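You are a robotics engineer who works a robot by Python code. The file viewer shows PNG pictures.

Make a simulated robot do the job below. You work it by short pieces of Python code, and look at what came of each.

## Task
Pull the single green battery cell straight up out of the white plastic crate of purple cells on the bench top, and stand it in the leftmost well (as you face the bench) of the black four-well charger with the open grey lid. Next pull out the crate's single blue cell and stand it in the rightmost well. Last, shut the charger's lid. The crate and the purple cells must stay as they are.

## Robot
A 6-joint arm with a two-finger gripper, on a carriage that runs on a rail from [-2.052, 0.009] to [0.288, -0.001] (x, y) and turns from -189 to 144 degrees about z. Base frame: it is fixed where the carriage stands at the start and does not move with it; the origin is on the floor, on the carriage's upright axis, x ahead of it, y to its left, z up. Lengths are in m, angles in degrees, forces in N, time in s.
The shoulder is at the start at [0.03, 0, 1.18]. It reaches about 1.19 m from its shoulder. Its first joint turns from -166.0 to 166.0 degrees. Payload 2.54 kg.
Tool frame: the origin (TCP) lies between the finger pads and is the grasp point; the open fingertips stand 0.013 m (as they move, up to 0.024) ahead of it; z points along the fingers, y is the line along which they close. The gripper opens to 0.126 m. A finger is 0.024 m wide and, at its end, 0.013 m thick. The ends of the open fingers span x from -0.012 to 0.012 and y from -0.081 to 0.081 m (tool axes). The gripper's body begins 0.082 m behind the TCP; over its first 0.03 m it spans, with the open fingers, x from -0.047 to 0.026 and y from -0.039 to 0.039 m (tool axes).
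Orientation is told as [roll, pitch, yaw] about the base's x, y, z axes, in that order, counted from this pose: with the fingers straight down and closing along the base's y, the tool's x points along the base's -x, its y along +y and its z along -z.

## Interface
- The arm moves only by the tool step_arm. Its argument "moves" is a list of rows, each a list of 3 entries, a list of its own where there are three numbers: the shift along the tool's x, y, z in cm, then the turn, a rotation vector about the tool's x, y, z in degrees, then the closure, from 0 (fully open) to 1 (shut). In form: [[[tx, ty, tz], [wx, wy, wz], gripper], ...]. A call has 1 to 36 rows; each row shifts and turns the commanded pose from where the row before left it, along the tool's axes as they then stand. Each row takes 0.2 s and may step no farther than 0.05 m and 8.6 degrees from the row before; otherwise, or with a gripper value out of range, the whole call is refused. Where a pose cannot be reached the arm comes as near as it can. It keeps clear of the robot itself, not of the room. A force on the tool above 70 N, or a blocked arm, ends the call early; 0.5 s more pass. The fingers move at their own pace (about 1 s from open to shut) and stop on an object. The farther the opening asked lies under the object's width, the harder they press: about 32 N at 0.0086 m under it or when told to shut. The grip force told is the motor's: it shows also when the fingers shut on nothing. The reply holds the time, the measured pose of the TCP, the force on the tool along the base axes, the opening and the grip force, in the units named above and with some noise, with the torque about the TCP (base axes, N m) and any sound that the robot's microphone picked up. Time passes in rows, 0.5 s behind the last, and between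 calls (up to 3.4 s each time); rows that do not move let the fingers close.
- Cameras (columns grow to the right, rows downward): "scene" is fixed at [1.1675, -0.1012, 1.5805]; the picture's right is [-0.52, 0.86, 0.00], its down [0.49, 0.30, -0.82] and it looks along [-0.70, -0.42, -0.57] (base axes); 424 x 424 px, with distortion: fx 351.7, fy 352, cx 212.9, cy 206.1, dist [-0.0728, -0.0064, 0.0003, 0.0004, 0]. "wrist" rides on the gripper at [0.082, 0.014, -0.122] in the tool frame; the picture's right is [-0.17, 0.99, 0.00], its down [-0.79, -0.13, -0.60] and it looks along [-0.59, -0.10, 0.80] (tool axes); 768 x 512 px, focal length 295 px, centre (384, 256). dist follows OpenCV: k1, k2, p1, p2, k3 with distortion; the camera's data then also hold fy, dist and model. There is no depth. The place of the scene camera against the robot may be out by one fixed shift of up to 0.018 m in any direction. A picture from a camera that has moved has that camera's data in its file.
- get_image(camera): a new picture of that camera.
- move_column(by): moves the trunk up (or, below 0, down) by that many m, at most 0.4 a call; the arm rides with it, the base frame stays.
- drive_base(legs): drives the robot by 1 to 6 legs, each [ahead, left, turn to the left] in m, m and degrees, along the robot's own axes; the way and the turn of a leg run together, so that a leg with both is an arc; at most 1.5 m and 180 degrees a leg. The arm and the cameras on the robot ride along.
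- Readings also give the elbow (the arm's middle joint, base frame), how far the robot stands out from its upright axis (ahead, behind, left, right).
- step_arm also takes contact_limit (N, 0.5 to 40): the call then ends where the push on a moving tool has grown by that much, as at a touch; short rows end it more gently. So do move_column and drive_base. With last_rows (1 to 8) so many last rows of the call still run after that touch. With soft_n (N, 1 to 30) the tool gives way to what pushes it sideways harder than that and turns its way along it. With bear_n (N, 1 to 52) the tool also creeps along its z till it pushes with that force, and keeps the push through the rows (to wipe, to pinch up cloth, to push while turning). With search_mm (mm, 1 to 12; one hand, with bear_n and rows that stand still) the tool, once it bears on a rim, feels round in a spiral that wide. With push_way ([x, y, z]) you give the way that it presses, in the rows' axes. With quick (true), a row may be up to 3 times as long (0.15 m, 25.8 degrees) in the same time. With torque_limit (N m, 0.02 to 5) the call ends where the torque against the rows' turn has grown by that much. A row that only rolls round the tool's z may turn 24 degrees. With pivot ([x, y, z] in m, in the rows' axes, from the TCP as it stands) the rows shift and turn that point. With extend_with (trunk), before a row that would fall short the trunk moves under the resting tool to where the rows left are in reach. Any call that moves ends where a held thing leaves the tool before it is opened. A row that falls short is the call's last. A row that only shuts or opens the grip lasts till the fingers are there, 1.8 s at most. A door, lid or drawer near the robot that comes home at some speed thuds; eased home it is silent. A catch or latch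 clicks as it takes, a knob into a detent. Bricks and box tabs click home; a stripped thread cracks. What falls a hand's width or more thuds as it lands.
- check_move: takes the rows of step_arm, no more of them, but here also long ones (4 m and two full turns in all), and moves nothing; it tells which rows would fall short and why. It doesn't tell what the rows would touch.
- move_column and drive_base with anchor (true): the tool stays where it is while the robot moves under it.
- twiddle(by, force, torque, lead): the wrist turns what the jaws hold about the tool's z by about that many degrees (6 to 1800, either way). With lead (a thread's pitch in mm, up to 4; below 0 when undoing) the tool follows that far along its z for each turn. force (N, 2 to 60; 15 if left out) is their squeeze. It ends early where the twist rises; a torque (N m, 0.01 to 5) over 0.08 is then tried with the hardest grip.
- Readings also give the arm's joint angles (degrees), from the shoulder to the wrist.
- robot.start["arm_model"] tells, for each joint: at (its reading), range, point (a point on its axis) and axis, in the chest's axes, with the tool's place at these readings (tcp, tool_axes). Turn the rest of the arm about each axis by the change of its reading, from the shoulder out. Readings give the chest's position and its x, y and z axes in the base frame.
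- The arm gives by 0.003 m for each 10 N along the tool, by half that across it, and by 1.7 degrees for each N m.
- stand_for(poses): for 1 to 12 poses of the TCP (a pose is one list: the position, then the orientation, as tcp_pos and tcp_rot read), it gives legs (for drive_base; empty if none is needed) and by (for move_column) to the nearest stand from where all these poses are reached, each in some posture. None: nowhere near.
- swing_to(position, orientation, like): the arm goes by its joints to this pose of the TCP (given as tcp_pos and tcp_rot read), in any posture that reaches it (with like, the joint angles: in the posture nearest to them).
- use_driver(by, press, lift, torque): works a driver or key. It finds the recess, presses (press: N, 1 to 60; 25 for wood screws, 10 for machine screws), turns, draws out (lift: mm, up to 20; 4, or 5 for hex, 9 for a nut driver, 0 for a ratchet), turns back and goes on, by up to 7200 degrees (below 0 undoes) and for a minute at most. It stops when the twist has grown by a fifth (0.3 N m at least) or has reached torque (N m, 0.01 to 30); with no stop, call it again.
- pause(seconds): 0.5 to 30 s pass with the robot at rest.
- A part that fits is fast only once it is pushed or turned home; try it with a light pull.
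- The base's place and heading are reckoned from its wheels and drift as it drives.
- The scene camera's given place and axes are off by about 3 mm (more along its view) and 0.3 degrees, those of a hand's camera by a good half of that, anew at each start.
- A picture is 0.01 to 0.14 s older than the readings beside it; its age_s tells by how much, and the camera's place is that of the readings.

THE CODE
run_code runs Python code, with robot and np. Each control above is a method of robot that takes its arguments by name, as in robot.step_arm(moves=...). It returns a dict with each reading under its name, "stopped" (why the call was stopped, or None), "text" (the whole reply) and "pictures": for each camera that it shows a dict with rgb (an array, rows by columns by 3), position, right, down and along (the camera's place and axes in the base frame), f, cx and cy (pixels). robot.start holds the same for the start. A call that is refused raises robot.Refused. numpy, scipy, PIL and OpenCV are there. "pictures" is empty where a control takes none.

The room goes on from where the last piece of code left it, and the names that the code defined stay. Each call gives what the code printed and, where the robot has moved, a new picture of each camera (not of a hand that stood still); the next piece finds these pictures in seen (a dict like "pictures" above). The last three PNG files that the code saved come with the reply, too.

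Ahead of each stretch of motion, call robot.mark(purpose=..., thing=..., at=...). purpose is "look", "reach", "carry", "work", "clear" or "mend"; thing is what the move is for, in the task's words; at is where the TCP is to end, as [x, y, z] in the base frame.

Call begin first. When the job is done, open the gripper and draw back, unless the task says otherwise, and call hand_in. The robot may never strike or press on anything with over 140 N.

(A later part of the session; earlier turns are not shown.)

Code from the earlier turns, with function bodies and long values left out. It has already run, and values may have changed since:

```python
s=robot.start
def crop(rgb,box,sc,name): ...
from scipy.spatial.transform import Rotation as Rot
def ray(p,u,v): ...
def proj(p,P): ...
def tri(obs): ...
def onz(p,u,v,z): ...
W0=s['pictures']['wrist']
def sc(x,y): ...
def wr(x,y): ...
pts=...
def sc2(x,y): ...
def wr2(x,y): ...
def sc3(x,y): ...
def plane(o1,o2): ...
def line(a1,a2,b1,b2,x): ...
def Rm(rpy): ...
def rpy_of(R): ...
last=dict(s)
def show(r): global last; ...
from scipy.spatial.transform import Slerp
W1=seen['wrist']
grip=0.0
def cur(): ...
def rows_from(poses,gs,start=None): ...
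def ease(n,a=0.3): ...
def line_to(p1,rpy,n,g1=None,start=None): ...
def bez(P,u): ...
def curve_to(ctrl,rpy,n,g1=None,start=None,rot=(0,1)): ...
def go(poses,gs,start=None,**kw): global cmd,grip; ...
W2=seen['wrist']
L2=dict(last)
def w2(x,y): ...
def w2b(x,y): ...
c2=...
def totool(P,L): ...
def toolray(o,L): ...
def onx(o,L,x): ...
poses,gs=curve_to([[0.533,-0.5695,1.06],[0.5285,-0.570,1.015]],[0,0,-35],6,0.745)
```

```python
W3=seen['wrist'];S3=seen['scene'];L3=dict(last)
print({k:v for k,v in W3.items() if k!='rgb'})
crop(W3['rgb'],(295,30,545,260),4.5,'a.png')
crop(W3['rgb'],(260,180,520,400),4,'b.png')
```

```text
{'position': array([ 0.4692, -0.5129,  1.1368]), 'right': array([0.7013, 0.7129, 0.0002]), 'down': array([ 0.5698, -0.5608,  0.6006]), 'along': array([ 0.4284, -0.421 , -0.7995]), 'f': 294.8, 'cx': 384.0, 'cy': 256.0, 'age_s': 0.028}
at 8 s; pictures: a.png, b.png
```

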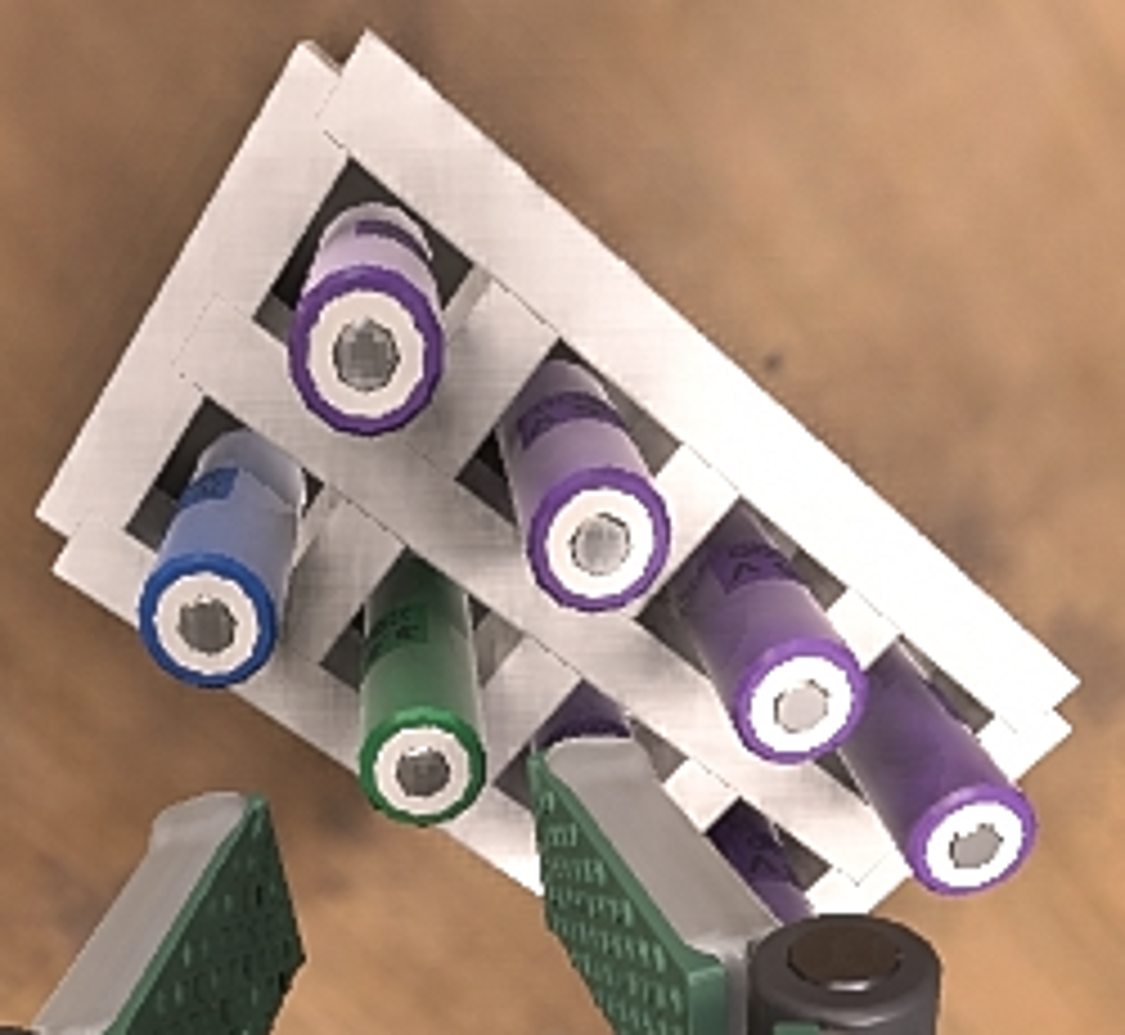

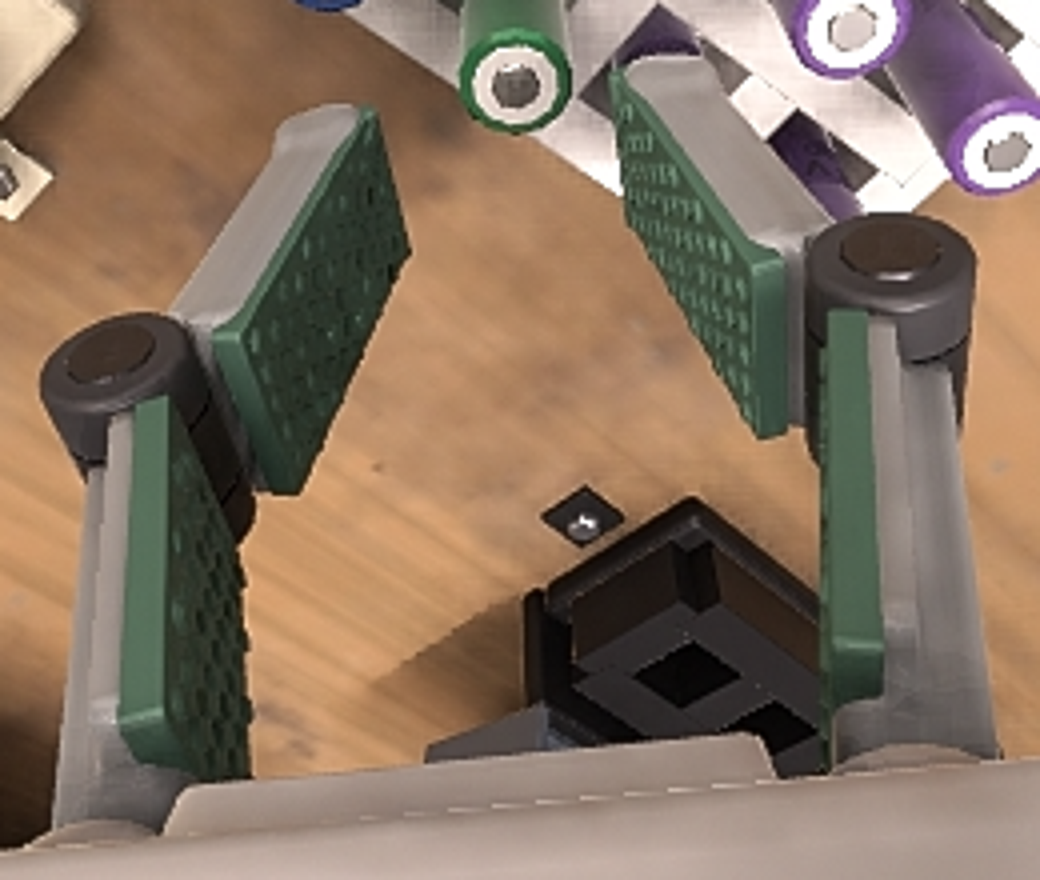

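```python
def w3(x,y): return (W3,295+x/4.5-.5,30+y/4.5-.5)
def w3b(x,y): return (W3,260+x/4-.5,180+y/4-.5)
c3={'blue':(208,622),'green':(423,768),'q1':(366,352),'q2':(599,540),'q3':(800,703),'q4':(974,842)}
for k,v in c3.items():
    X,e=tri([w3(*v),w2(*c2[k])]);print(k,X,e, onz(*w3(*v),0.968),onz(*w2(*c2[k]),0.968))
for k,a,b in [('c1',(367,30),(306,20)),('c2',(36,514),(34,480)),('c3',(1081,683),(993,645)),('h_q1a',(351,158),(302,137)),('h_blue a',(205,396),(183,365)),('h_green l',(318,661),(295,628)),('h_q4',(899,635),(822,598))]:
    print(k,*tri([w3(*a),w2(*b)]))
print('wR',*tri([w3b(687,674),w2b(622,446)]))
print('screw',*tri([w3b(583,517),w2b(532,313)]))
print('L tip near',onx(w3b(375,108),L3,0.012),'far',onx(w3b(411,252),L3,-0.012),'outer',onx(w3b(278,130),L3,0.012))
print('R tip near',onx(w3b(611,73),L3,0.012),'far',onx(w3b(625,218),L3,-0.012),'outer',onx(w3b(712,60),L3,0.012))
print('L pad top near',onx(w3b(241,335),L3,0.012),'far',onx(w3b(298,492),L3,-0.012))
print('R pad top near',onx(w3b(752,265),L3,0.012),'far',onx(w3b(757,437),L3,-0.012))
for z in (0.968,):
    print(np.linalg.norm(onz(*w3(360,765),z)-onz(*w3(487,768),z)),np.linalg.norm(onz(*w3(289,352),z)-onz(*w3(444,352),z)))
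```

```text
blue [ 0.4949 -0.5734  0.9726] [0.0006, 0.0006] [ 0.4959 -0.5746  0.968 ] [ 0.4946 -0.5753  0.968 ]
green [ 0.529  -0.5684  0.9715] [0.0005, 0.0005] [ 0.5304 -0.5691  0.968 ] [ 0.5293 -0.5699  0.968 ]
q1 [ 0.4872 -0.5367  0.9748] [0.0004, 0.0004] [ 0.488  -0.5372  0.968 ] [ 0.4867 -0.5379  0.968 ]
q2 [ 0.5221 -0.5316  0.9721] [0.0004, 0.0004] [ 0.5234 -0.5317  0.968 ] [ 0.5224 -0.5324  0.968 ]
q3 [ 0.5571 -0.5263  0.9719] [0.0004, 0.0004] [ 0.5592 -0.5261  0.968 ] [ 0.5581 -0.527   0.968 ]
q4 [ 0.5924 -0.5208  0.9713] [0.0005, 0.0005] [ 0.5947 -0.5204  0.968 ] [ 0.5936 -0.5215  0.968 ]
c1 [ 0.4668 -0.5165  0.9402] [0.0002, 0.0002]
c2 [ 0.4723 -0.5931  0.9343] [0.0006, 0.0006]
c3 [ 0.6062 -0.4948  0.934 ] [0.0002, 0.0002]
h_q1a [ 0.4744 -0.5272  0.9367] [0.0, 0.0]
h_blue a [ 0.4796 -0.5625  0.9346] [0.0004, 0.0004]
h_green l [ 0.5177 -0.5803  0.9331] [0.0006, 0.0006]
h_q4 [ 0.5787 -0.5115  0.9341] [0.0003, 0.0003]
wR [ 0.7053 -0.6719  0.9357] [0.0006, 0.0006]
screw [ 0.664  -0.6714  0.9045] [0.0007, 0.0007]
L tip near [ 0.012  -0.0145  0.0212] far [-0.012  -0.0148  0.0221] outer [ 0.012  -0.0275  0.0191]
R tip near [0.012  0.017  0.0209] far [-0.012   0.0166  0.0231] outer [0.012  0.03   0.0202]
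L pad top near [ 0.012  -0.0245 -0.0256] far [-0.012  -0.0252 -0.0245]
R pad top near [ 0.012   0.0273 -0.0254] far [-0.012   0.0271 -0.0245]
0.01769249753377642 0.01790403825206321
at 8 s; pictures: none, as the robot has not moved
```

```python
def camR(p): return np.array([p['right'],p['down'],p['along']]).T
ex=[]
for W,L in((W0,s),(W2,L2),(W3,L3)):
    R=Rm(L['tcp_rot']);print(R.T@(W['position']-np.array(L['tcp_pos'])),(R.T@camR(W)).T.ravel())
R=Rm(s['tcp_rot']);CR=R.T@camR(W0);CP=R.T@(W0['position']-np.array(s['tcp_pos']))
def tool_of(W):
    U,_,Vt=np.linalg.svd(camR(W)@CR.T);R=U@Vt
    return W['position']-R@CP,R
for W in (W1,W2,W3):
    p,R=tool_of(W);print(p,rpy_of(R))
WT=dict(position=CP,right=CR[:,0],down=CR[:,1],along=CR[:,2],f=W0['f'],cx=384,cy=256)
def tx(o,x):
    p,d=ray(WT,o[1],o[2]);return p+d*(x-p[0])/d[0]
for nm,a,b in[('Ltip',w3b(375,108),w3b(411,252)),('Rtip',w3b(611,73),w3b(625,218)),('Ltop',w3b(241,335),w3b(298,492)),('Rtop',w3b(752,265),w3b(757,437))]:
    print(nm,tx(a,.012),tx(b,-.012))
p,R=tool_of(W3)
for z in (0.968,0.97,0.972): print(z,[ (k,R.T@(onz(*w3(*c3[k]),z)-p)) for k in('green','blue','q2','q3')])
```

```text
[ 0.0801  0.0129 -0.1226] [-0.1665  0.9861  0.0011 -0.7907 -0.1329 -0.5976 -0.5892 -0.1005  0.8017]
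[ 0.0818  0.0123 -0.1214] [-0.1673  0.9859 -0.0001 -0.7903 -0.1342 -0.598  -0.5895 -0.0999  0.8015]
[ 0.081   0.0137 -0.1203] [-0.1656  0.9862  0.0004 -0.7905 -0.1326 -0.5978 -0.5896 -0.0991  0.8016]
[ 0.7548 -0.1435  1.253 ] [ 0.1075  0.0355 -0.3657]
[ 0.5592 -0.5647  1.088 ] [  0.0696  -0.033  -35.1448]
[ 0.5279 -0.5696  1.0145] [  0.0455  -0.2237 -34.943 ]
Ltip [ 0.012  -0.0152  0.0173] [-0.012  -0.0156  0.0186]
Rtip [0.012 0.016 0.017] [-0.012   0.0155  0.0196]
Ltop [ 0.012 -0.025 -0.029] [-0.012  -0.0259 -0.0276]
Rtop [ 0.012   0.0262 -0.0288] [-0.012   0.026  -0.0276]
0.968 [('green', array([-0.0016,  0.0018,  0.0465])), ('blue', array([ 0.0236, -0.0225,  0.0464])), ('q2', array([0.0256, 0.0284, 0.0464])), ('q3', array([-0.0006,  0.0535,  0.0466]))]
0.97 [('green', array([-0.0006,  0.0019,  0.0445])), ('blue', array([ 0.0242, -0.0221,  0.0444])), ('q2', array([0.0262, 0.0283, 0.0444])), ('q3', array([0.0004, 0.053 , 0.0446]))]
0.972 [('green', array([0.0003, 0.0021, 0.0425])), ('blue', array([ 0.0249, -0.0216,  0.0424])), ('q2', array([0.0269, 0.0281, 0.0424])), ('q3', array([0.0013, 0.0525, 0.0426]))]
at 8 s; pictures: none, as the robot has not moved
```

```python
def snap(n=10,cam='wrist'):
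    ps=[robot.get_image(camera=cam) for _ in range(n)]
    q=[p['pictures'][cam] for p in ps];o=dict(q[-1])
    for k in('position','right','down','along'): o[k]=np.mean([x[k] for x in q],0)
    o['rgb']=np.mean([x['rgb'].astype(float) for x in q],0).round().astype(np.uint8)
    o['sd']=np.std([x['position'] for x in q],0)
    o['raw']=ps
    return o
W3m=snap(10);print(W3m['position'],W3m['sd'],W3['position']);print(W3m['raw'][0]['text']);print(W3m['raw'][0].keys())
```

```text
[ 0.4692 -0.5129  1.1368] [0. 0. 0.] [ 0.4692 -0.5129  1.1368]
taken
dict_keys(['stopped', 'text', 'taken', 'pictures'])
at 8 s; pictures: none, as the robot has not moved
```

```python
crop(W1['rgb'],(0,0,130,130),8,'a.png')
crop(W1['rgb'],(0,90,140,280),6,'b.png')
```

```text
at 8 s; pictures: a.png, b.png
```

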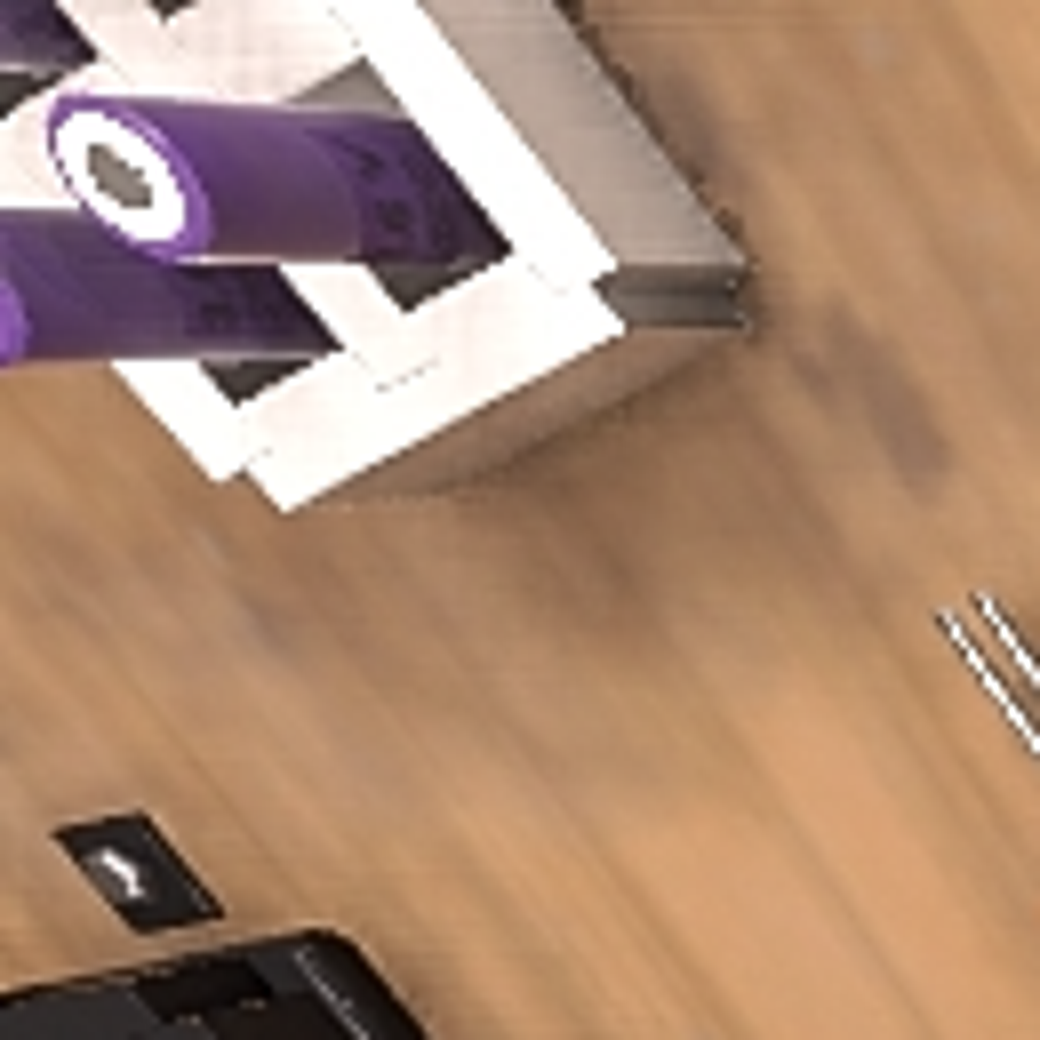

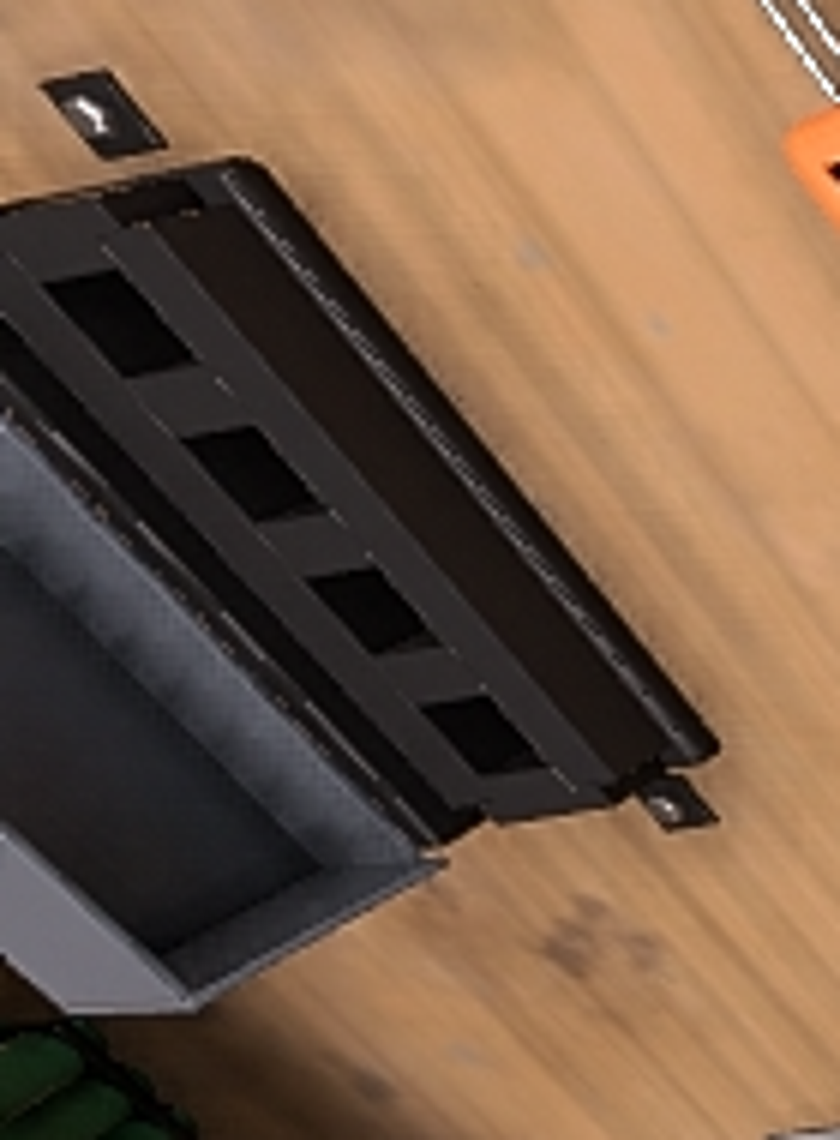

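```python
def w1a(x,y): return (W1,x/8-.5,y/8-.5)
def w1b(x,y): return (W1,x/6-.5,90+y/6-.5)
print('q4',*tri([w1a(120,176),w2(*c2['q4']),w3(*c3['q4'])]))
print('c3',*tri([w1a(618,267),w2(993,645),w3(1081,683)]))
print('c3b',*tri([w1a(628,329),w2(991,694),w3(1072,729)]))
print('bench',tri([w1a(618,267),w2(993,645),w3(1081,683)])[0][:2], [onz(*w1a(748,266),z) for z in(.898,.9,.902,.904)])
print('screw',*tri([w1b(104,114),w2b(532,313),w3b(583,517)]))
wells={}
for k,a,b in[('wR',(120,323),(622,446)),('w3',(256,473),(697,507)),('w2',(374,611),(767,562)),('wL',(483,735),(831,611))]:
    wells[k],e=tri([w1b(*a),w2b(*b)]);print(k,wells[k],e)
print([onz(*w1b(*v),0.936) for v in[(421,705),(484,694),(546,765),(479,776)]])
print([onz(*w1b(*v),0.936) for v in[(43,284),(117,268),(196,364),(124,378)]])
```

```text
q4 [ 0.5933 -0.5208  0.9693] [0.0003, 0.0007, 0.0006]
c3 [ 0.6078 -0.4944  0.9304] [0.0006, 0.0005, 0.0007]
c3b [ 0.6147 -0.4994  0.9298] [0.0008, 0.0006, 0.0006]
bench [ 0.6078 -0.4944] [array([ 0.606 , -0.4994,  0.898 ]), array([ 0.6063, -0.4979,  0.9   ]), array([ 0.6066, -0.4963,  0.902 ]), array([ 0.6069, -0.4948,  0.904 ])]
screw [ 0.6654 -0.6725  0.9023] [0.0005, 0.0009, 0.0007]
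wR [ 0.706  -0.6732  0.9342] [0.0002, 0.0002]
w3 [ 0.7442 -0.6739  0.9337] [0.0008, 0.0008]
w2 [ 0.782  -0.6741  0.9343] [0.0006, 0.0006]
wL [ 0.8197 -0.6744  0.9341] [0.0005, 0.0005]
[array([ 0.8077, -0.6809,  0.936 ]), array([ 0.8077, -0.6612,  0.936 ]), array([ 0.8302, -0.6612,  0.936 ]), array([ 0.83  , -0.6826,  0.936 ])]
[array([ 0.6949, -0.6806,  0.936 ]), array([ 0.6948, -0.66  ,  0.936 ]), array([ 0.7173, -0.6612,  0.936 ]), array([ 0.7172, -0.6815,  0.936 ])]
at 8 s; pictures: none, as the robot has not moved
```

```python
CPn=np.array([0.082,0.014,-0.122])   # as given
CPc=np.array([0.0828,0.0128,-0.122]) # as the fingers show it
def tool_of(W,cp=None):
    cp=CPn if cp is None else cp
    U,_,Vt=np.linalg.svd(camR(W)@CR.T);R=U@Vt
    return W['position']-R@cp,R
WT=dict(position=CPc,right=CR[:,0],down=CR[:,1],along=CR[:,2],f=W0['f'],cx=384,cy=256)
p,R=tool_of(W3);pc,_=tool_of(W3,CPc)
G=onz(*w3(*c3['green']),0.969);off=R.T@(G-pc);print(p,G,off)
tgt=p+R@off+np.array([0,0,-0.003]);print(tgt)
st=(p,R)
poses,gs=curve_to([[tgt[0],tgt[1],p[2]-0.006],[tgt[0],tgt[1],p[2]-0.012],tgt],[0,0,-35],6,grip,start=st)
robot.mark(purpose='reach',thing='green battery cell',at=[float(x) for x in tgt])
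r=go(poses,gs,start=st,contact_limit=5)
```

```text
[ 0.5288 -0.5715  1.0151] [ 0.5301 -0.5687  0.969 ] [0.0016 0.0017 0.0461]
[ 0.5287 -0.5693  0.966 ]
{'stopped': None, 'tcp_pos': [0.529, -0.568, 0.9673], 'tcp_rot': [0.0, -0.2, -35.0], 'ft_force': [-0.9, -0.5, -1.2], 'ft_torque': [0.03, 0.0, 0.01], 'gripper_width': 0.0306, 'finger_force': 0.2, 'joint angles': [67.8, 36.8, 0.0, 144.2, 0.1, 89.8, -33.2]}
at 11 s; pictures: scene, wrist
```

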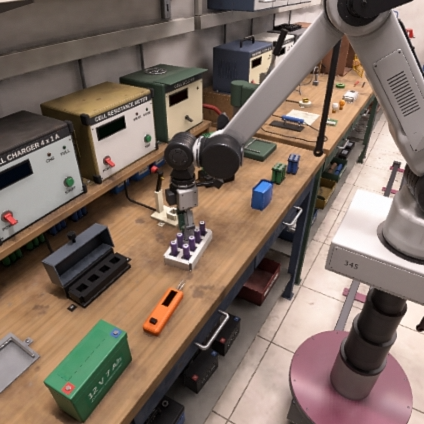

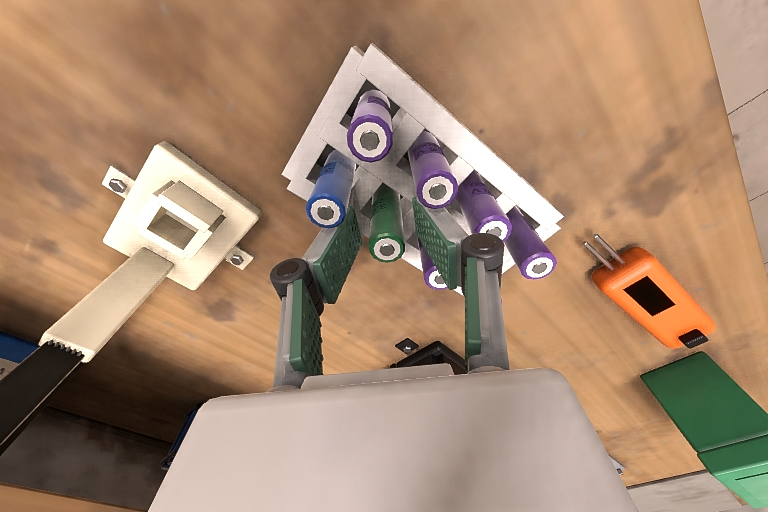

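```python
W4=seen['wrist'];L4=dict(last)
print(tool_of(W4)[0],rpy_of(tool_of(W4)[1]))
crop(W4['rgb'],(290,100,500,310),5,'a.png')
```

```text
[ 0.5281 -0.568   0.9674] [  0.0402  -0.1853 -35.0074]
at 11 s; pictures: a.png
```

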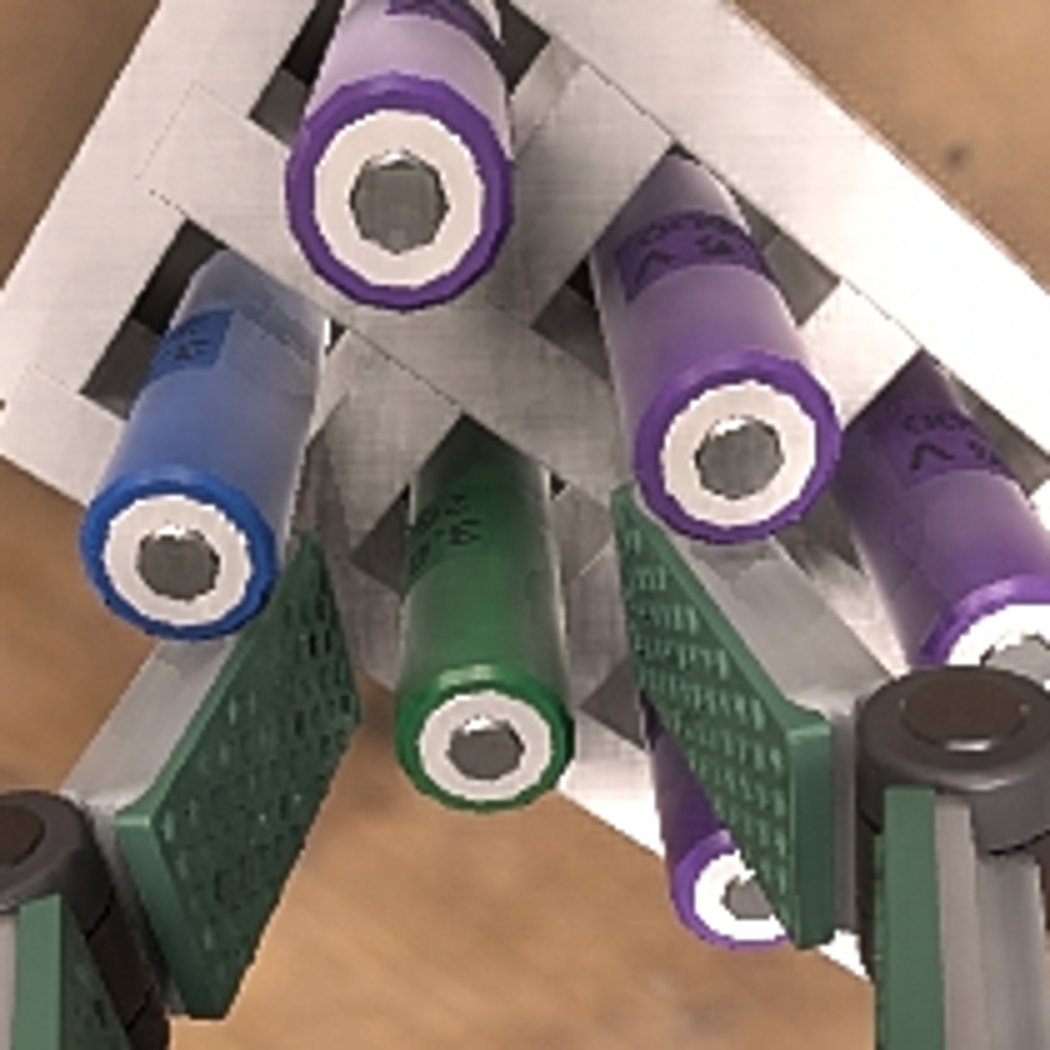

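```python
def w4(x,y): return (W4,290+x/5-.5,100+y/5-.5)
c4={'blue':(178,562),'green':(486,746),'q1':(399,199),'q2':(737,454)}
pc,R=tool_of(W4,CPc)
for k,v in c4.items():
    X,e=tri([w4(*v),w3(*c3[k]),w2(*c2[k])]);print(k,X,e,R.T@(X-pc),R.T@(onz(*w4(*v),0.969)-pc))
print(np.linalg.norm(onz(*w4(393,738),.969)-onz(*w4(574,738),.969)),np.linalg.norm(onz(*w4(286,192),.969)-onz(*w4(514,192),.969)))
```

```text
blue [ 0.4953 -0.5739  0.9703] [0.0006, 0.0003, 0.0009] [ 0.0243 -0.0249 -0.003 ] [ 0.0237 -0.0247 -0.0017]
green [ 0.5294 -0.5684  0.9705] [0.0008, 0.0002, 0.0009] [-0.0006 -0.0008 -0.0031] [-0.0014 -0.0002 -0.0016]
q1 [ 0.4873 -0.5367  0.9716] [0.0008, 0.0002, 0.0009] [ 0.0521  0.001  -0.0044] [ 0.0518  0.0016 -0.0018]
q2 [ 0.5223 -0.5313  0.9713] [0.0008, 0.0, 0.0008] [ 0.0266  0.0255 -0.004 ] [ 0.0258  0.0264 -0.0017]
0.018028901332705436 0.017857542183822038
at 11 s; pictures: none, as the robot has not moved
```

```python
def setgrip(g,n=1,**kw):
    global grip
    r=robot.step_arm(moves=[[[0,0,0],[0,0,0],float(g)]]*n,**kw);grip=g;show(r);return r
r=setgrip(0.93)
```

```text
{'stopped': None, 'tcp_pos': [0.5291, -0.568, 0.9672], 'tcp_rot': [0.2, 0.2, -35.0], 'ft_force': [0.0, -1.3, 0.2], 'ft_torque': [0.03, 0.01, -0.03], 'gripper_width': 0.0171, 'finger_force': 29.9, 'joint angles': [67.8, 36.9, 0.0, 144.0, 0.1, 90.3, -33.2]}
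mean force: [-0.37, 0.25, -0.08]
at 12 s; pictures: scene, wrist
```

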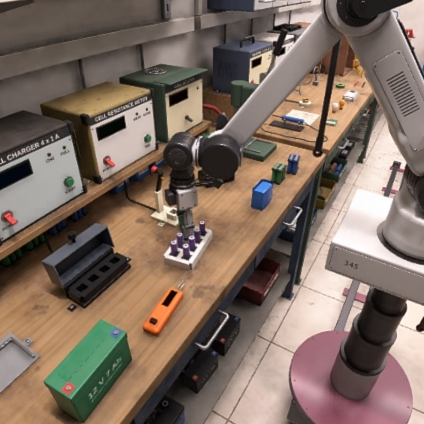

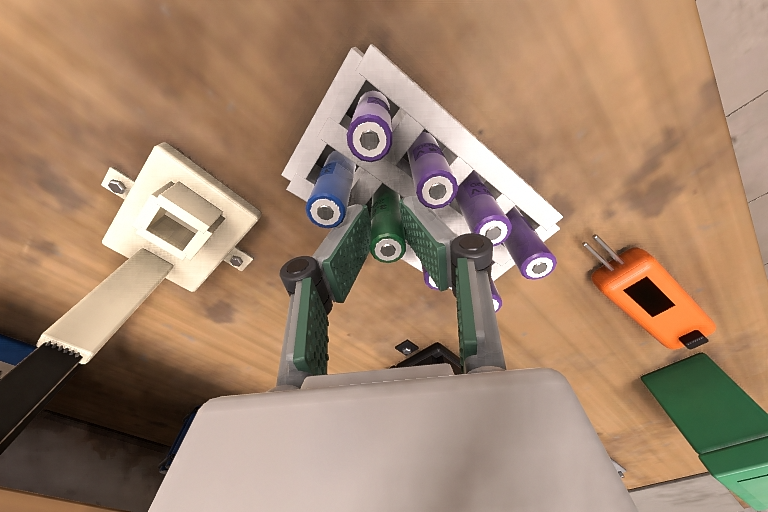

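```python
W5=seen['wrist'];st=tool_of(W5);print(st[0],rpy_of(st[1]))
tgt=st[0]+[0,0,0.082]
robot.mark(purpose='carry',thing='green battery cell',at=[float(x) for x in tgt])
poses,gs=line_to(tgt,st[1],8,start=st)
r=go(poses,gs,start=st)
```

```text
[ 0.5278 -0.5694  0.967 ] [  0.2712   0.2132 -34.9498]
{'stopped': None, 'tcp_pos': [0.5284, -0.5682, 1.0475], 'tcp_rot': [0.2, 0.1, -35.0], 'ft_force': [1.0, 0.4, 0.3], 'ft_torque': [0.02, -0.03, 0.02], 'gripper_width': 0.0171, 'finger_force': 30.6, 'joint angles': [67.8, 28.8, 0.0, 134.2, 0.1, 90.3, -33.2]}
at 14 s; pictures: scene, wrist
```

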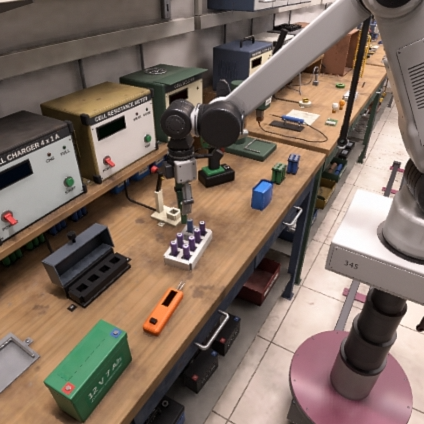

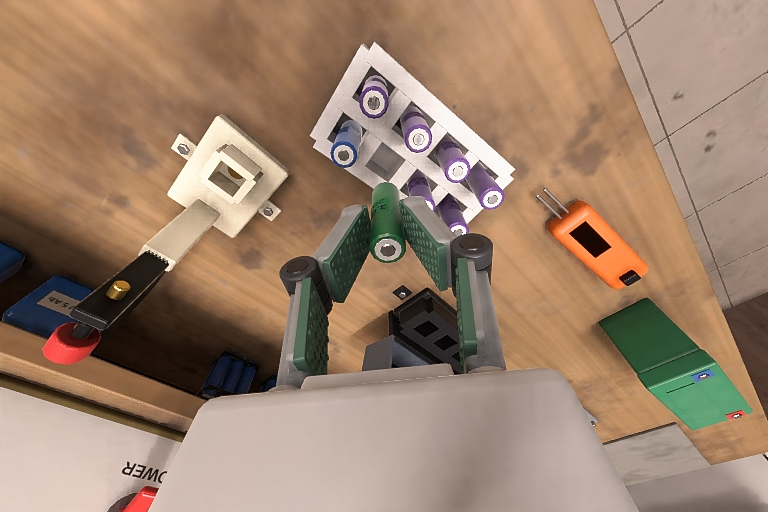

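```python
W6=seen['wrist'];st=tool_of(W6)
st=((st[0]+np.array(last['tcp_pos']))/2,st[1])
robot.mark(purpose='carry',thing='green battery cell',at=[0.8197,-0.6744,0.968])
poses,gs=curve_to([[0.66,-0.575,1.075],[0.81,-0.66,1.075],[0.8197,-0.672,1.025]],[0,0,-90],14,start=st,rot=(0,0.85))
rows=rows_from(poses,gs,st);print(max(np.linalg.norm(x[0]) for x in rows),max(np.linalg.norm(x[1]) for x in rows))
print(robot.check_move(moves=rows)['text'])
r=go(poses,gs,start=st)
```

```text
3.1633764528354664 6.288373897779864
every row is in reach
{'stopped': None, 'tcp_pos': [0.8194, -0.6705, 1.0239], 'tcp_rot': [0.0, -0.5, -90.2], 'ft_force': [0.3, 0.8, -0.4], 'ft_torque': [-0.02, 0.0, 0.03], 'gripper_width': 0.0171, 'finger_force': 30.5, 'joint angles': [51.7, 55.7, 0.0, 114.7, -0.3, 89.6, 38.0]}
at 18 s; pictures: scene, wrist
```

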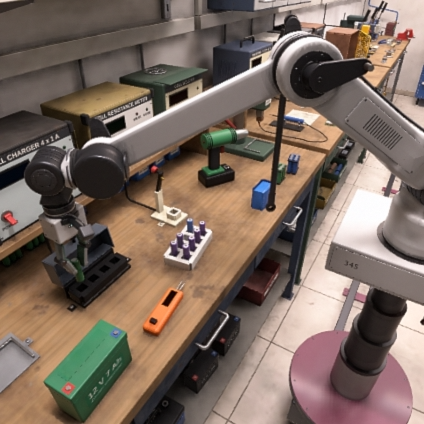

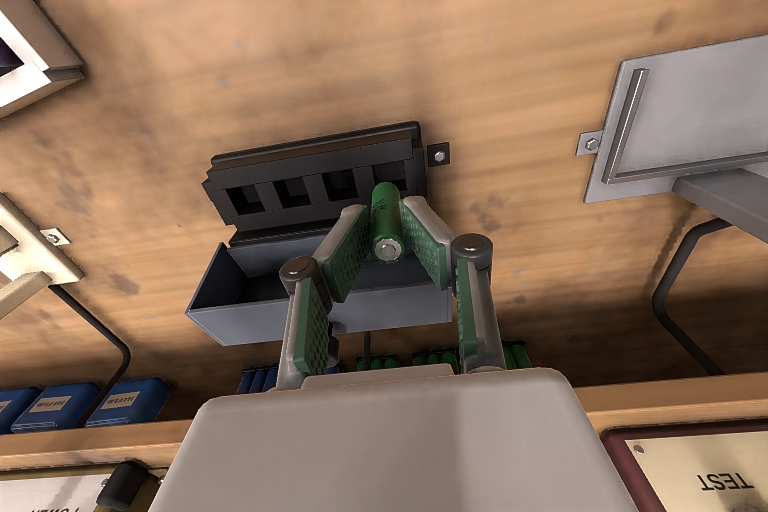

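```python
W7=seen['wrist'];S7=seen['scene'];L7=dict(last)
print(tool_of(W7)[0],rpy_of(tool_of(W7)[1]))
def gam(rgb,g=0.6): return (255*(rgb/255.)**g).astype(np.uint8)
crop(gam(W7['rgb']),(335,140,445,270),8,'a.png')
crop(gam(W7['rgb']),(175,110,465,380),4,'b.png')
crop(W6['rgb'],(335,140,445,270),8,'c.png')
```

```text
[ 0.8191 -0.6706  1.0225] [  0.0148  -0.4247 -90.0593]
at 18 s; pictures: a.png, b.png, c.png
```

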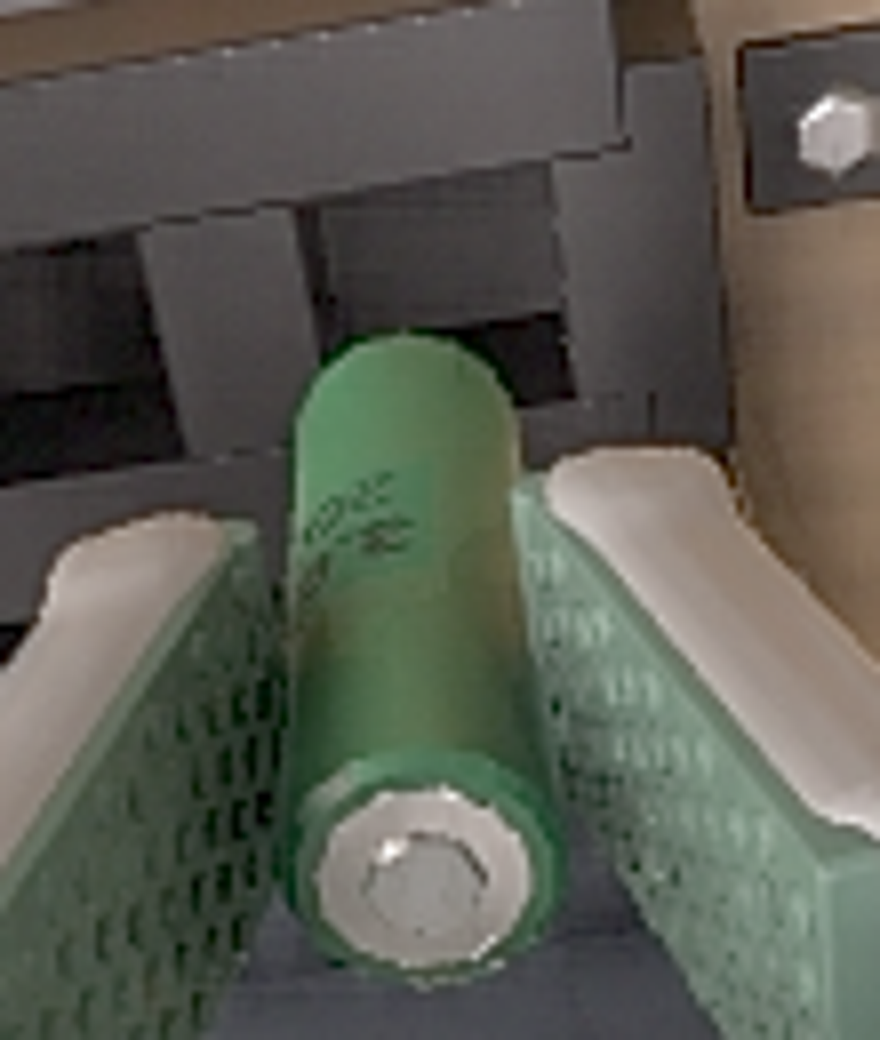

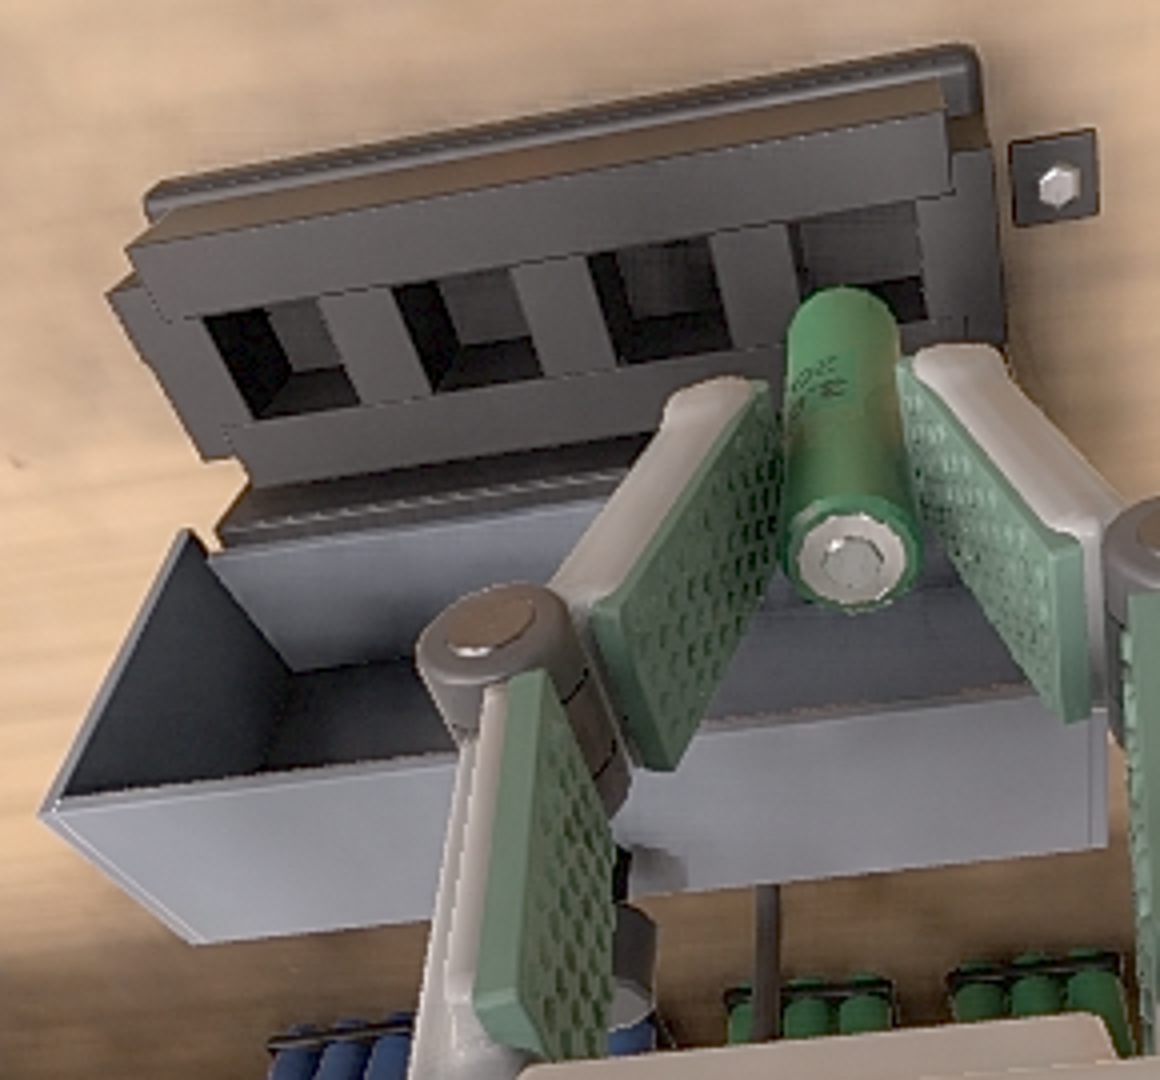

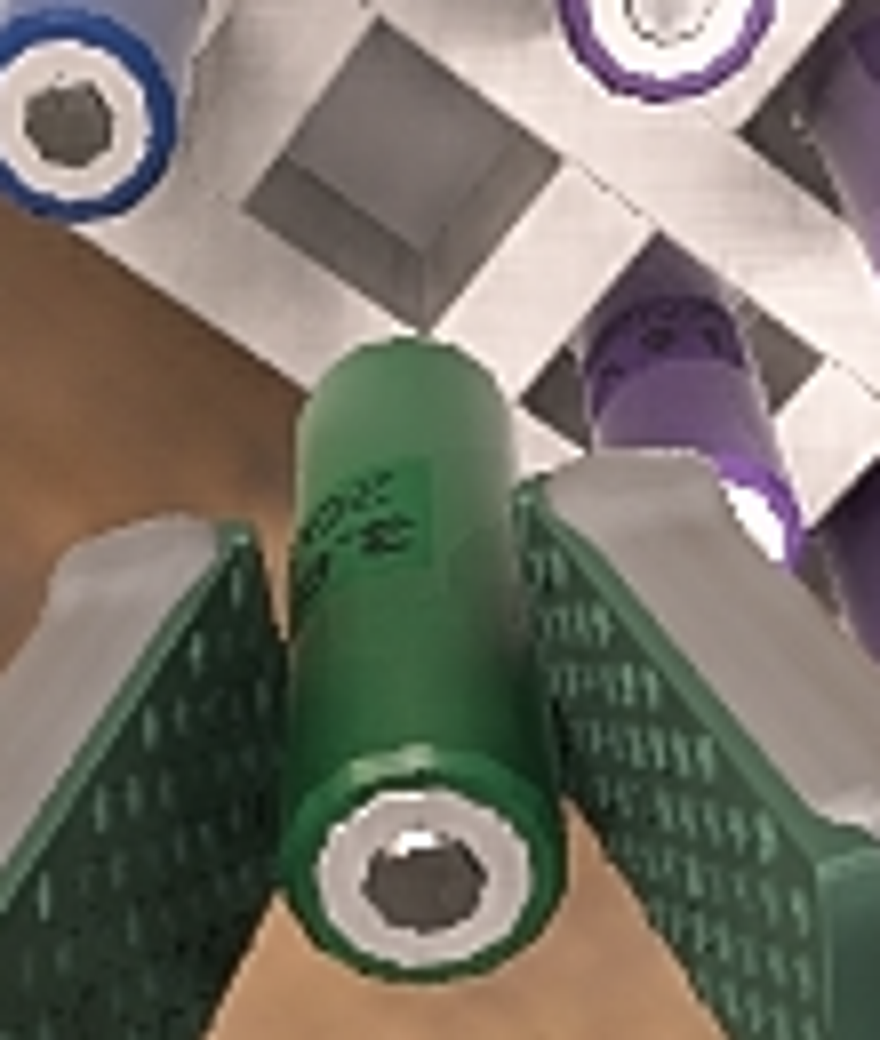

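```python
def w7a(x,y): return (W7,335+x/8-.5,140+y/8-.5)
def w7b(x,y): return (W7,175+x/4-.5,110+y/4-.5)
cor={'wR':[(201,317),(316,296),(361,404),(255,421)],'w3':[(391,286),(509,266),(543,376),(434,394)],'w2':[(586,255),(708,235),(731,349),(617,364)],'wL':[(787,222),(915,201),(928,320),(806,337)]}
for k,c in cor.items():
    P=np.array([onz(*w7b(*v),0.934) for v in c]);print(k,P.mean(0),np.linalg.norm(P-np.roll(P,1,0),axis=1))
    m=proj(W7,P.mean(0))[0]
    a={'wR':((120,323),(622,446)),'w3':((256,473),(697,507)),'w2':((374,611),(767,562)),'wL':((483,735),(831,611))}[k]
    print('   ',*tri([(W7,*m),w1b(*a[0]),w2b(*a[1])]))
print([onz(*w7a(*v),0.934) for v in[(291,206),(550,160),(575,398)]])
# cell in the hand
p7,R7=tool_of(W7)
def onz_t(o,z,W):
    p,R=tool_of(W);a,d=ray(*o);a=R.T@(a-p);d=R.T@d;return a+d*(z-a[2])/d[2]
top=onz_t(w7a(424,875),-0.002,W7);print('top',top)
def circle(c,r,R,n=60):
    t=np.linspace(0,2*np.pi,n);return c+r*(np.outer(np.cos(t),R[:,0])+np.outer(np.sin(t),R[:,1]))
from scipy.optimize import least_squares
edge=[(298,420),(315,380),(350,346),(402,333),(450,342),(492,372),(515,412)]
E=np.array([onz_t(w7a(*v),0.0625,W7)[:2] for v in edge])
f=least_squares(lambda c:np.linalg.norm(E-c[:2],axis=1)-c[2],[0,0,.009]);print('foot',f.x,f.fun)
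f=least_squares(lambda c:np.linalg.norm(E-c[:2],axis=1)-.009,[0,0]);print('foot',f.x,f.fun)
foot=p7+R7@np.r_[f.x,0.0625];print(foot,p7+R7@top)
```

```text
wR [ 0.7093 -0.6719  0.934 ] [0.0227 0.0234 0.023  0.0227]
    [ 0.707  -0.6738  0.9326] [0.0016, 0.0013, 0.0006]
w3 [ 0.7472 -0.6722  0.934 ] [0.0228 0.0231 0.0227 0.0226]
    [ 0.7452 -0.6742  0.9324] [0.0016, 0.0013, 0.0012]
w2 [ 0.7849 -0.6725  0.934 ] [0.0223 0.023  0.0228 0.0227]
    [ 0.7833 -0.6744  0.933 ] [0.0018, 0.0014, 0.001]
wL [ 0.8228 -0.6728  0.934 ] [0.0227 0.0233 0.0231 0.0236]
    [ 0.8213 -0.6747  0.9328] [0.0019, 0.0015, 0.0008]
[array([ 0.8111, -0.6615,  0.934 ]), array([ 0.8348, -0.6612,  0.934 ]), array([ 0.8342, -0.6843,  0.934 ])]
top [-0.0021  0.0014 -0.002 ]
foot [-0.0025  0.0004  0.0093] [-0.     -0.0001  0.0001  0.     -0.0001 -0.0001  0.0001]
foot [-0.0021  0.0005] [ 0.0002  0.      0.0001 -0.0001 -0.0001 -0.      0.0003]
[ 0.8196 -0.6731  0.96  ] [ 0.8206 -0.6727  1.0245]
at 18 s; pictures: none, as the robot has not moved
```

```python
# floor depth from the inner back corners
for topc,botc in[((255,421),(291,374)),((434,394),(461,347)),((617,364),(633,320))]:
    T=onz(*w7b(*topc),0.9335);o,d=ray(*w7b(*botc));t=((T-o)[:2]@d[:2])/(d[:2]@d[:2]);print(T,o+t*d)
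def w6a(x,y): return (W6,335+x/8-.5,140+y/8-.5)
T=onz(*w6a(424,337),0.931);o,d=ray(*w6a(424,255));t=((T-o)[:2]@d[:2])/(d[:2]@d[:2]);print('crate',T,o+t*d)
for k,v in {'lid front top R':(57,808),'lid back top R':(192,941),'hinge R':(190,529),'lid back top L':(1105,846),'lid front top L':(1105,710)}.items(): print(k,onz(*w7b(*v),1.013), onz(*w7b(*v),1.006), onz(*w7b(*v),0.946))
```

```text
[ 0.6973 -0.6836  0.9335] [ 0.6972 -0.6834  0.9132]
[ 0.7353 -0.6839  0.9335] [ 0.7353 -0.6839  0.9123]
[ 0.7731 -0.6837  0.9335] [ 0.7733 -0.6838  0.9129]
crate [ 0.5425 -0.5782  0.931 ] [ 0.5427 -0.578   0.9069]
lid front top R [ 0.6841 -0.7086  1.013 ] [ 0.6762 -0.7151  1.006 ] [ 0.6078 -0.7706  0.946 ]
lid back top R [ 0.6884 -0.7449  1.013 ] [ 0.6807 -0.7534  1.006 ] [ 0.6143 -0.8254  0.946 ]
hinge R [ 0.7325 -0.6613  1.013 ] [ 0.7271 -0.6652  1.006 ] [ 0.6809 -0.699   0.946 ]
lid back top L [ 0.8515 -0.7466  1.013 ] [ 0.8525 -0.7551  1.006 ] [ 0.8609 -0.8279  0.946 ]
lid front top L [ 0.8525 -0.7153  1.013 ] [ 0.8536 -0.7222  1.006 ] [ 0.8624 -0.7807  0.946 ]
at 18 s; pictures: none, as the robot has not moved
```

```python
st=(p7,R7);Rg=Rm([0,0,-90])
wellL=np.array([0.8228,-0.6730])
ax=np.array([-0.0021,0.0008,0.045])  # a low point on the cell's axis, tool frame
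t=wellL-(Rg@ax)[:2];print(t)
zs=[1.019,1.012,1.004,0.996,0.988,0.982,0.978,0.976,0.974,0.972]
fr=[0.6,0.95,1,1,1,1,1,1,1,1]
sl=Slerp([0,1],Rot.from_matrix([R7,Rg]))
poses=[(np.r_[p7[:2]+(t-p7[:2])*u,z],sl(u).as_matrix()) for z,u in zip(zs,fr)]
robot.mark(purpose='carry',thing='green battery cell',at=[float(t[0]),float(t[1]),0.974])
r=go(poses,[grip]*len(poses),start=st,contact_limit=3)
```

```text
[ 0.822  -0.6709]
{'stopped': None, 'tcp_pos': [0.8227, -0.671, 0.9767], 'tcp_rot': [-0.4, -0.1, -90.1], 'ft_force': [0.0, 0.4, -0.4], 'ft_torque': [0.02, -0.01, 0.0], 'gripper_width': 0.0171, 'finger_force': 31.6, 'joint angles': [51.6, 59.5, 0.0, 118.2, -0.3, 90.1, 38.2]}
at 21 s; pictures: scene, wrist
```

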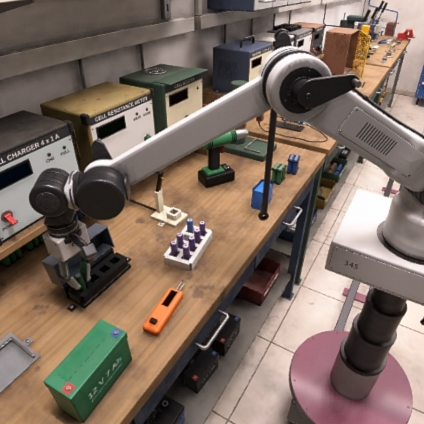

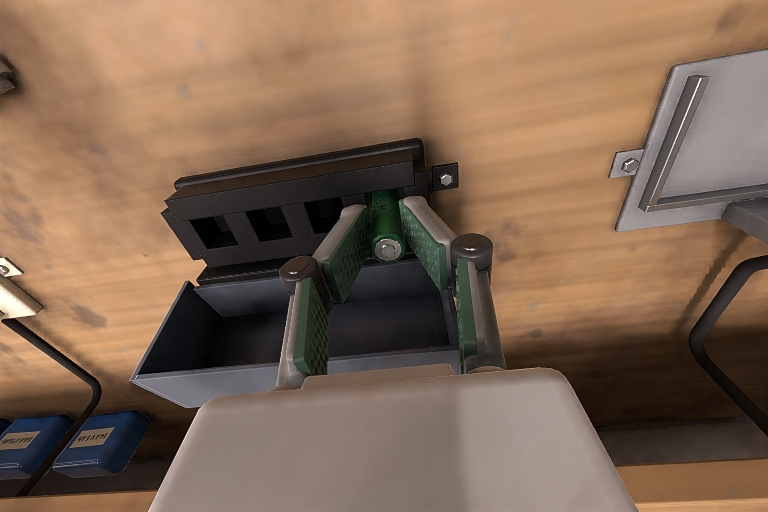

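```python
print(r['text'])
W8=seen['wrist'];S8=seen['scene'];L8=dict(last)
print(tool_of(W8)[0],rpy_of(tool_of(W8)[1]))
crop(gam(W8['rgb']),(335,140,445,270),8,'a.png')
crop(gam(W8['rgb']),(120,130,480,420),3,'b.png')
```

```text
time: 20.5
tcp_pos: [0.8227, -0.671, 0.9767]
tcp_rot: [-0.4, -0.1, -90.1]
ft_force: [0.0, 0.4, -0.4]
ft_torque: [0.02, -0.01, 0.0]
gripper_width: 0.0171
finger_force: 31.6
joint angles: [51.6, 59.5, 0.0, 118.2, -0.3, 90.1, 38.2]
elbow: [0.5388, -0.3037, 1.4063]
joints allow a turn about the tool's z of: [130.0, -210.0]
trunk travel left (down, up): [-0.4, 0.09]
robot x, y, heading: [0.2713, -0.0017, -0.1]
stands out: [0.61, 2.554, 0.304, 0.719]
chest position: [0.2707, -0.0016, 1.1795]
chest axes: [[1.0, -0.0074, 0.0], [0.0074, 1.0, 0.0], [0.0, 0.0, 1.0]]
[ 0.8228 -0.6715  0.9762] [ -0.2366  -0.0245 -90.2721]
at 21 s; pictures: a.png, b.png
```

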